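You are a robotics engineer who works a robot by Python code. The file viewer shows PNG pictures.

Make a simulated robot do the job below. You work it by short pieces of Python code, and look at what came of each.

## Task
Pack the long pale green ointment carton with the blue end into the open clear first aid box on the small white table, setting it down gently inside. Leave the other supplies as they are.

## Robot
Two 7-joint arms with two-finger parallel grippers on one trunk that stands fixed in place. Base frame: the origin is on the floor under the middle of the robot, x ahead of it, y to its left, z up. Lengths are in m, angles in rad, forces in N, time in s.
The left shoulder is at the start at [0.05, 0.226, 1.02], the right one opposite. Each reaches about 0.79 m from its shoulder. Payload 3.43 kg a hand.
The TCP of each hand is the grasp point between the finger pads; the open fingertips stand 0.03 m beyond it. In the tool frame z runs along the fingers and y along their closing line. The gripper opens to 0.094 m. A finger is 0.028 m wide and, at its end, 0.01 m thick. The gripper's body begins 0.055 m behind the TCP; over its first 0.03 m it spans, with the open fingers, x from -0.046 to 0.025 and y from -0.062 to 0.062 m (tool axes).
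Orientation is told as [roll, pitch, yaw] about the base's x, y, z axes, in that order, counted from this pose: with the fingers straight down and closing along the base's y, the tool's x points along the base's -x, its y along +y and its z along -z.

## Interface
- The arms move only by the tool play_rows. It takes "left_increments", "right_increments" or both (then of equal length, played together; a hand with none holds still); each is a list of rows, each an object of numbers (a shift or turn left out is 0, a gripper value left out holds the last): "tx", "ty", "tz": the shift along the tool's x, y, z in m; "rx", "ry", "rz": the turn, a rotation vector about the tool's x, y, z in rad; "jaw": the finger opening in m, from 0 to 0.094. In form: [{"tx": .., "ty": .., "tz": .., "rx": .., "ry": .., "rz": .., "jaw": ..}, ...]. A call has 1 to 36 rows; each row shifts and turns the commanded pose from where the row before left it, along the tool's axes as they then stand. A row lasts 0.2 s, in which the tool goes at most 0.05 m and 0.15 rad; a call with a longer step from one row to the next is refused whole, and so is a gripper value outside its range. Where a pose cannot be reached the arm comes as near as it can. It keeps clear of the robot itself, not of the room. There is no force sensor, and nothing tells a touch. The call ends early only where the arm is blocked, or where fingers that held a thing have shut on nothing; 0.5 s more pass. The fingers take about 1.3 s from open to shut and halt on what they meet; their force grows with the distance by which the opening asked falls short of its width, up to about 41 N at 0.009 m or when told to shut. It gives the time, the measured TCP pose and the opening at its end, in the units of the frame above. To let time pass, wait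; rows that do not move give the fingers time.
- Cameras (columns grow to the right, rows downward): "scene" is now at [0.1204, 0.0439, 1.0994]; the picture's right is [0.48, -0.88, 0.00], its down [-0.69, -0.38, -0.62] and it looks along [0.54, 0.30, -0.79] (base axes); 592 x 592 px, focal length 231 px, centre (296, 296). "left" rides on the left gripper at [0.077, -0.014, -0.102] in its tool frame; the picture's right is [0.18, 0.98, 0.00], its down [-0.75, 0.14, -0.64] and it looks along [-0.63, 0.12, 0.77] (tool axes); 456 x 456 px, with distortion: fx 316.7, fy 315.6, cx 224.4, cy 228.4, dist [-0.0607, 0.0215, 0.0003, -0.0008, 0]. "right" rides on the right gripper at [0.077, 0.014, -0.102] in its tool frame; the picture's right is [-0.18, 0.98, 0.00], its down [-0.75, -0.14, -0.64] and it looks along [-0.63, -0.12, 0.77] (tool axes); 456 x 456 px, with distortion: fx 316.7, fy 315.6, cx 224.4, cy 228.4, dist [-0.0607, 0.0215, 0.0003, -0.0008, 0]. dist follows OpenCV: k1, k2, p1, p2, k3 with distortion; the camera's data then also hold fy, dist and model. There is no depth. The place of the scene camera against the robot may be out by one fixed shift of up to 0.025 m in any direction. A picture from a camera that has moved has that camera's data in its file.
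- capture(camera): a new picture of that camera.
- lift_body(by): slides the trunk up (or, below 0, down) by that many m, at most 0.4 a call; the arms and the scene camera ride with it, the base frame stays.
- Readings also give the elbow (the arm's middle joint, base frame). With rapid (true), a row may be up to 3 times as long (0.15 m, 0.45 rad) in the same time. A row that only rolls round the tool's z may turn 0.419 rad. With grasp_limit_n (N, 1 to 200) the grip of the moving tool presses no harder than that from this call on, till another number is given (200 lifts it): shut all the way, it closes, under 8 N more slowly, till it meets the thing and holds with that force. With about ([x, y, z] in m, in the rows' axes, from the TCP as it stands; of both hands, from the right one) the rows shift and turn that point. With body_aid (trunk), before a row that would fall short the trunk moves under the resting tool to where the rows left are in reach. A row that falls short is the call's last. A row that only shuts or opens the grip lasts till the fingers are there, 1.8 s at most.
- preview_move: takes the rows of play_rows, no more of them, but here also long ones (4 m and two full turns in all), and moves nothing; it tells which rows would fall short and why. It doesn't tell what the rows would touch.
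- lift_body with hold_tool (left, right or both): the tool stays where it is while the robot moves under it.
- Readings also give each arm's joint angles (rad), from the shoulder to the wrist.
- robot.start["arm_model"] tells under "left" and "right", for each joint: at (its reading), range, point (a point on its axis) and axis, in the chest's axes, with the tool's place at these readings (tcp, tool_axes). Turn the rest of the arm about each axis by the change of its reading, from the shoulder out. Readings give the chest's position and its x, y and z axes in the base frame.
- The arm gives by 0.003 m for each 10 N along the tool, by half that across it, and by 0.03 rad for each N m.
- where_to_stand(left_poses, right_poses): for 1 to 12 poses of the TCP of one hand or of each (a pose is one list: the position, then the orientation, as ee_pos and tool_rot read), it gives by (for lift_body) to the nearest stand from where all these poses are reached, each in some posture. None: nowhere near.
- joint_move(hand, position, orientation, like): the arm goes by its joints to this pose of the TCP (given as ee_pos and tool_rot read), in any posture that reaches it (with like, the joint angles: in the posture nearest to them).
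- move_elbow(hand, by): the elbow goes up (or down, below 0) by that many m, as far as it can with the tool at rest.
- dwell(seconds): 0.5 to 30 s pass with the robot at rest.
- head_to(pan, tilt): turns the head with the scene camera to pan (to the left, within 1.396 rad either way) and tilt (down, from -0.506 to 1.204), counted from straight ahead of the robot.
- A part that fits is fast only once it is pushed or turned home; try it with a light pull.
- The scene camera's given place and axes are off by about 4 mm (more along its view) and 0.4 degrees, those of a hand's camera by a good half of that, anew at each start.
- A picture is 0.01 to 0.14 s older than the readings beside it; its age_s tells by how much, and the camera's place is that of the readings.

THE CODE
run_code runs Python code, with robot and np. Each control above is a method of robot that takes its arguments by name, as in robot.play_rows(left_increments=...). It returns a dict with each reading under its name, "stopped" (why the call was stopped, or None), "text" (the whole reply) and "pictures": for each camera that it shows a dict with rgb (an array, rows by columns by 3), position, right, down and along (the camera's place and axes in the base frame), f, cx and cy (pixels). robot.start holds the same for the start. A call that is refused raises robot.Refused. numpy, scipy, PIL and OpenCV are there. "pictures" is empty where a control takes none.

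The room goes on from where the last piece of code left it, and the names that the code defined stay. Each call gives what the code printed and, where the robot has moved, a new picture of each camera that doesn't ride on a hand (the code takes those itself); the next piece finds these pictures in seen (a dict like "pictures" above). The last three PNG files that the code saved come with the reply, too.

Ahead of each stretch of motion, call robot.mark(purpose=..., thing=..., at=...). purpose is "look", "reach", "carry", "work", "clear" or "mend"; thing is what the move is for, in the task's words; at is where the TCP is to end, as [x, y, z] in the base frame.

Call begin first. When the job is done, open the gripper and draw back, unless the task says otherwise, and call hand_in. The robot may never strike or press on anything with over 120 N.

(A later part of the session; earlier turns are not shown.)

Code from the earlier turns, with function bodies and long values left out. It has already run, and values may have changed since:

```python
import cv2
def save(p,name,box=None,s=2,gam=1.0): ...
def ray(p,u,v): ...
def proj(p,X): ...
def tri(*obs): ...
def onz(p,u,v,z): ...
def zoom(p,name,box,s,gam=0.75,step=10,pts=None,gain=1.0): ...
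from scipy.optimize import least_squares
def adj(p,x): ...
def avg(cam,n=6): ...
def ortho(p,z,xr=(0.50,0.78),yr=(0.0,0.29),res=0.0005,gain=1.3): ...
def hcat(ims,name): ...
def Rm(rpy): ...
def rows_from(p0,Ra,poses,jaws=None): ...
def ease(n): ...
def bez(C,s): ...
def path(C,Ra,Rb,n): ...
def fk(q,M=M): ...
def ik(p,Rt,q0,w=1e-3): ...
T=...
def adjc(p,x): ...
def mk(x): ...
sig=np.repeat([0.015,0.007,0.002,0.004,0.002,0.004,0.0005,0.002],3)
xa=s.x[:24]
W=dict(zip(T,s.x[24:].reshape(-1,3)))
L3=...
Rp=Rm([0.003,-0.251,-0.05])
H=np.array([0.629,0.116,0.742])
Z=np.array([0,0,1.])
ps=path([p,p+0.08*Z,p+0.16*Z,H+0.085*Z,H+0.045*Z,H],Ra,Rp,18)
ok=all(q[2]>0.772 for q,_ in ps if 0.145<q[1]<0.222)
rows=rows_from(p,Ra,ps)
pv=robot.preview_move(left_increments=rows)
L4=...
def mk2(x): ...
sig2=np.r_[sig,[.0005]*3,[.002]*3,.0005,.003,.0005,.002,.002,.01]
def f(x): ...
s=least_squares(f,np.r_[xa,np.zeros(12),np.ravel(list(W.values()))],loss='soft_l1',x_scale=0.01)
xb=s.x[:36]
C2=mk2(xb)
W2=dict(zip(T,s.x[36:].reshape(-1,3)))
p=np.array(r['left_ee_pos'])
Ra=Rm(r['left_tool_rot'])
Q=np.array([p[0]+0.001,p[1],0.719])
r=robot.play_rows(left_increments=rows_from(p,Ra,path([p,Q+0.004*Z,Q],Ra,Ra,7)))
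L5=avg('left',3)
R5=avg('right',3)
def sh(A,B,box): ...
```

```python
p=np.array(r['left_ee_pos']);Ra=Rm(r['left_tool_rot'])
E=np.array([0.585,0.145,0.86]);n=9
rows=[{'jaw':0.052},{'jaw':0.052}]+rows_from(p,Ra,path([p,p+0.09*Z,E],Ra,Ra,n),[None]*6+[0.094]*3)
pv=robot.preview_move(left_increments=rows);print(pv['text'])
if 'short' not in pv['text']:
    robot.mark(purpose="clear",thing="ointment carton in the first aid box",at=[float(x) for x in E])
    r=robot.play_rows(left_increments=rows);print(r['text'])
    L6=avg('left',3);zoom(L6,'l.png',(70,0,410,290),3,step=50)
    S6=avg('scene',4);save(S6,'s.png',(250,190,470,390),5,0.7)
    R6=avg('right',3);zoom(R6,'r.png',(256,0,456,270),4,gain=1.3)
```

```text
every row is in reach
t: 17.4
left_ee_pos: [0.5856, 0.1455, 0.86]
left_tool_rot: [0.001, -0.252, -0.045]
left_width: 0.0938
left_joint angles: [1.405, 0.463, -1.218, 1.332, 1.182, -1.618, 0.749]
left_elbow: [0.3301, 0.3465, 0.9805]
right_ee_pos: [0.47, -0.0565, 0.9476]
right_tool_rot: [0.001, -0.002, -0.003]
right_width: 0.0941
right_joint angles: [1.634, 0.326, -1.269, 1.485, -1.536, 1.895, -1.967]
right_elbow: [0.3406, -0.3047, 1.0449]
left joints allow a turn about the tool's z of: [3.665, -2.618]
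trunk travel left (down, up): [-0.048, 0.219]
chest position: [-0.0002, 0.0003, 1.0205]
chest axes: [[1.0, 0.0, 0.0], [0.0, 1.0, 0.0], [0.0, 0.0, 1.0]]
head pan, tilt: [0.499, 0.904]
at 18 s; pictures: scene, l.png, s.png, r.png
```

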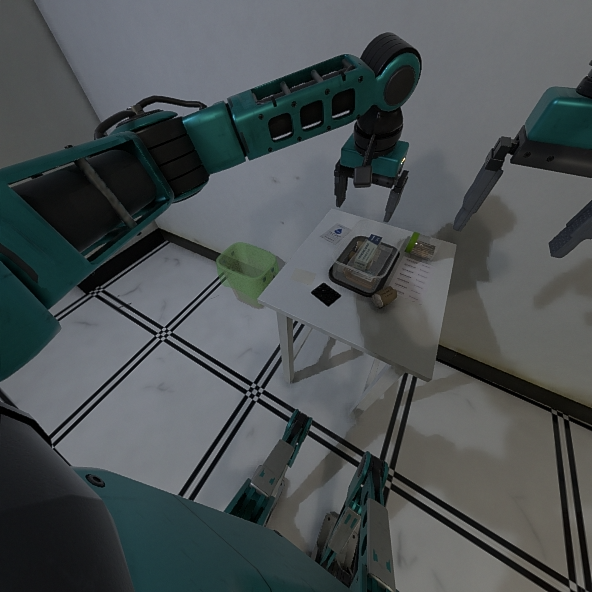

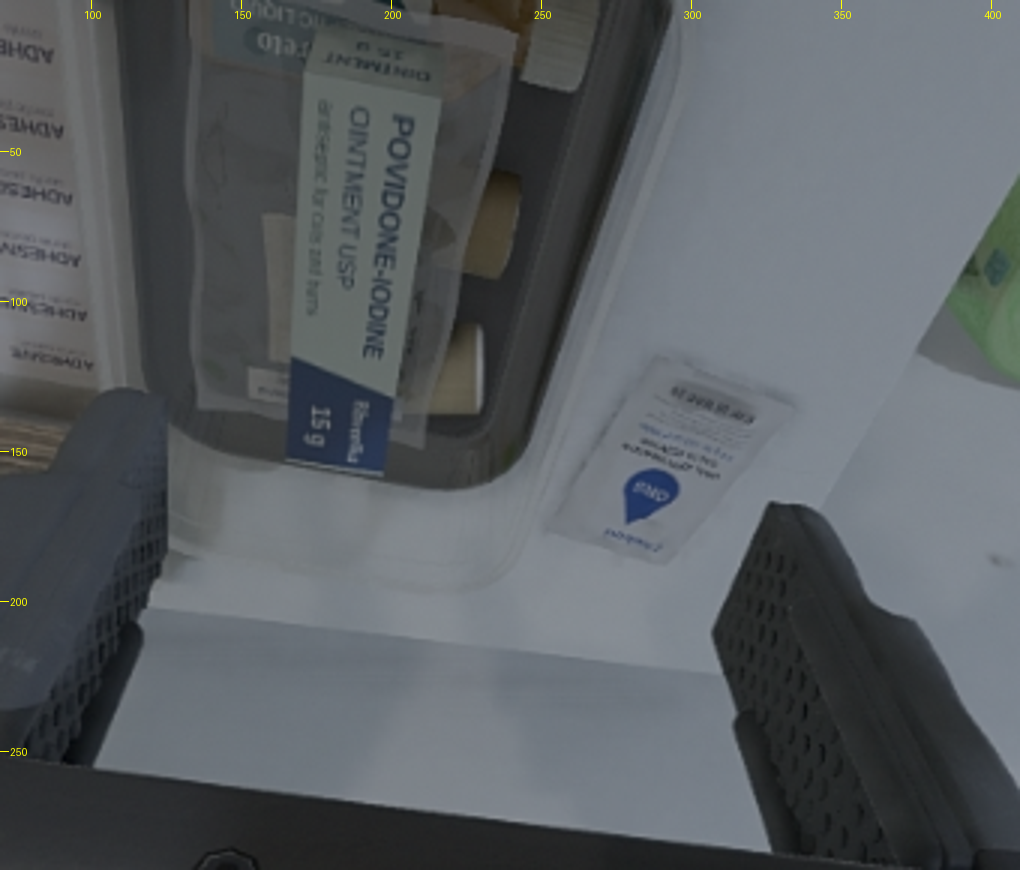

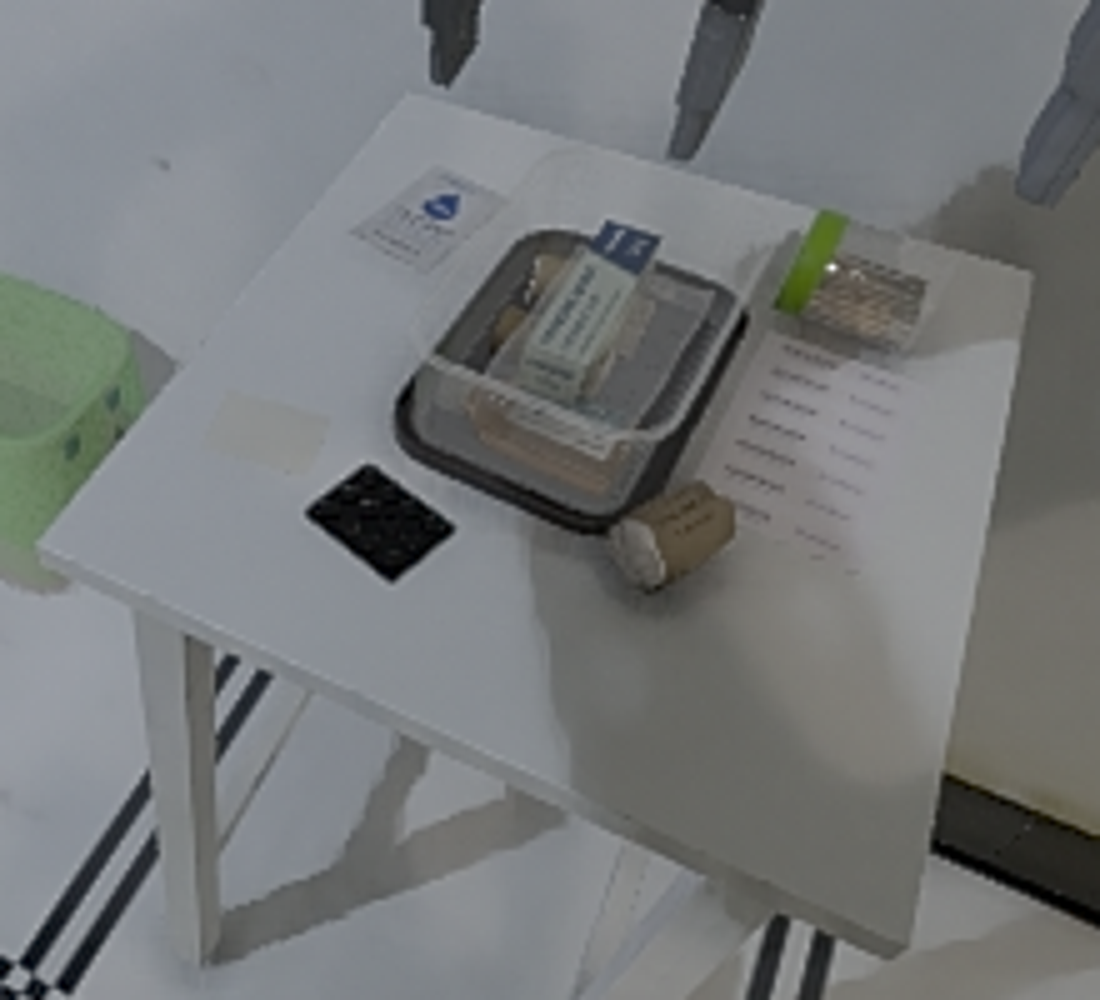

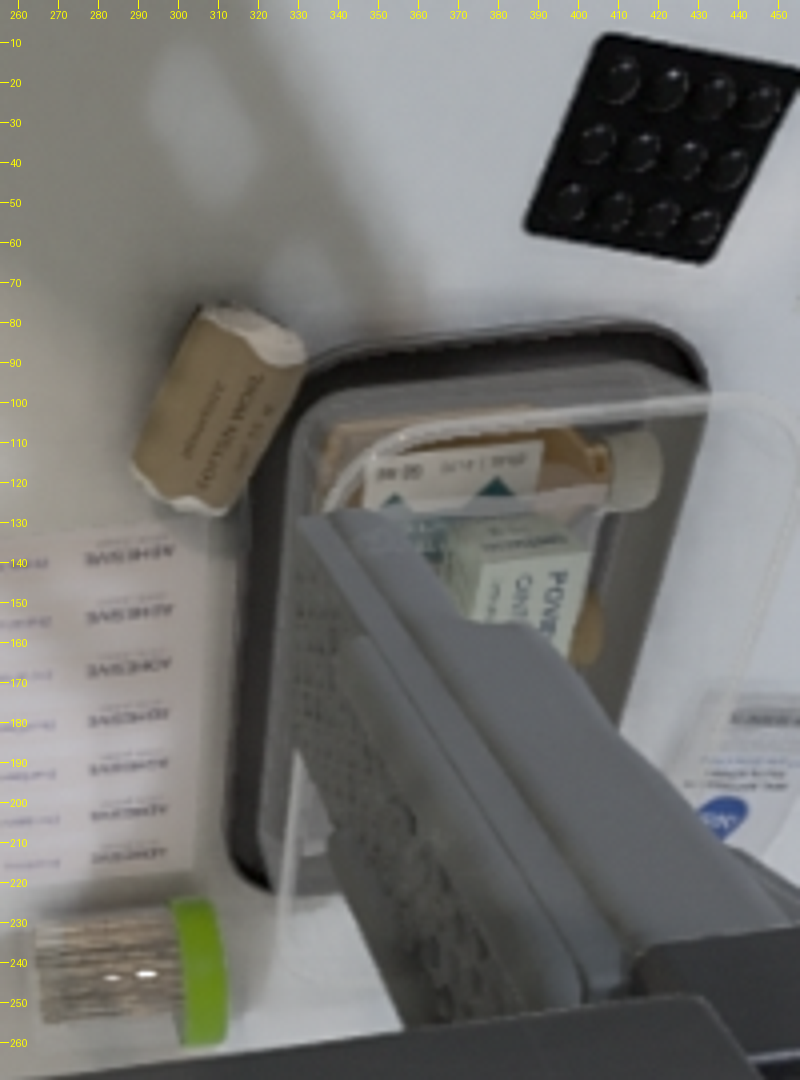

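```python
a=adjc(L6,xb[6:12]);b=adj(S6,xb[:6])
for nm,l,s_ in [('fl',(383,477),(609,220)),('fr',(286,462),(662,237)),('nl',(441,98),(524,350)),('nr',(304,74),(580,370))]:
    print(nm,tri((a,70+l[0]/3-.5,l[1]/3-.5),(b,250+s_[0]/5-.5,190+s_[1]/5-.5)))
L7=avg('left',3);print(sh(L6,L7,(170,35,210,150)))
```

```text
fl (array([0.7054, 0.1282, 0.7003]), [0.0005, 0.0005])
fr (array([0.6994, 0.097 , 0.7047]), [0.0013, 0.0013])
nl (array([0.5832, 0.1337, 0.6994]), [0.0006, 0.0006])
nr (array([0.5809, 0.1029, 0.702 ]), [0.002, 0.002])
(array([ 0.02, -0.14], dtype=float32), 1.0)
at 18 s; pictures: none, as the robot has not moved
```

Request:
hand_in()

```text
Handed in.
```

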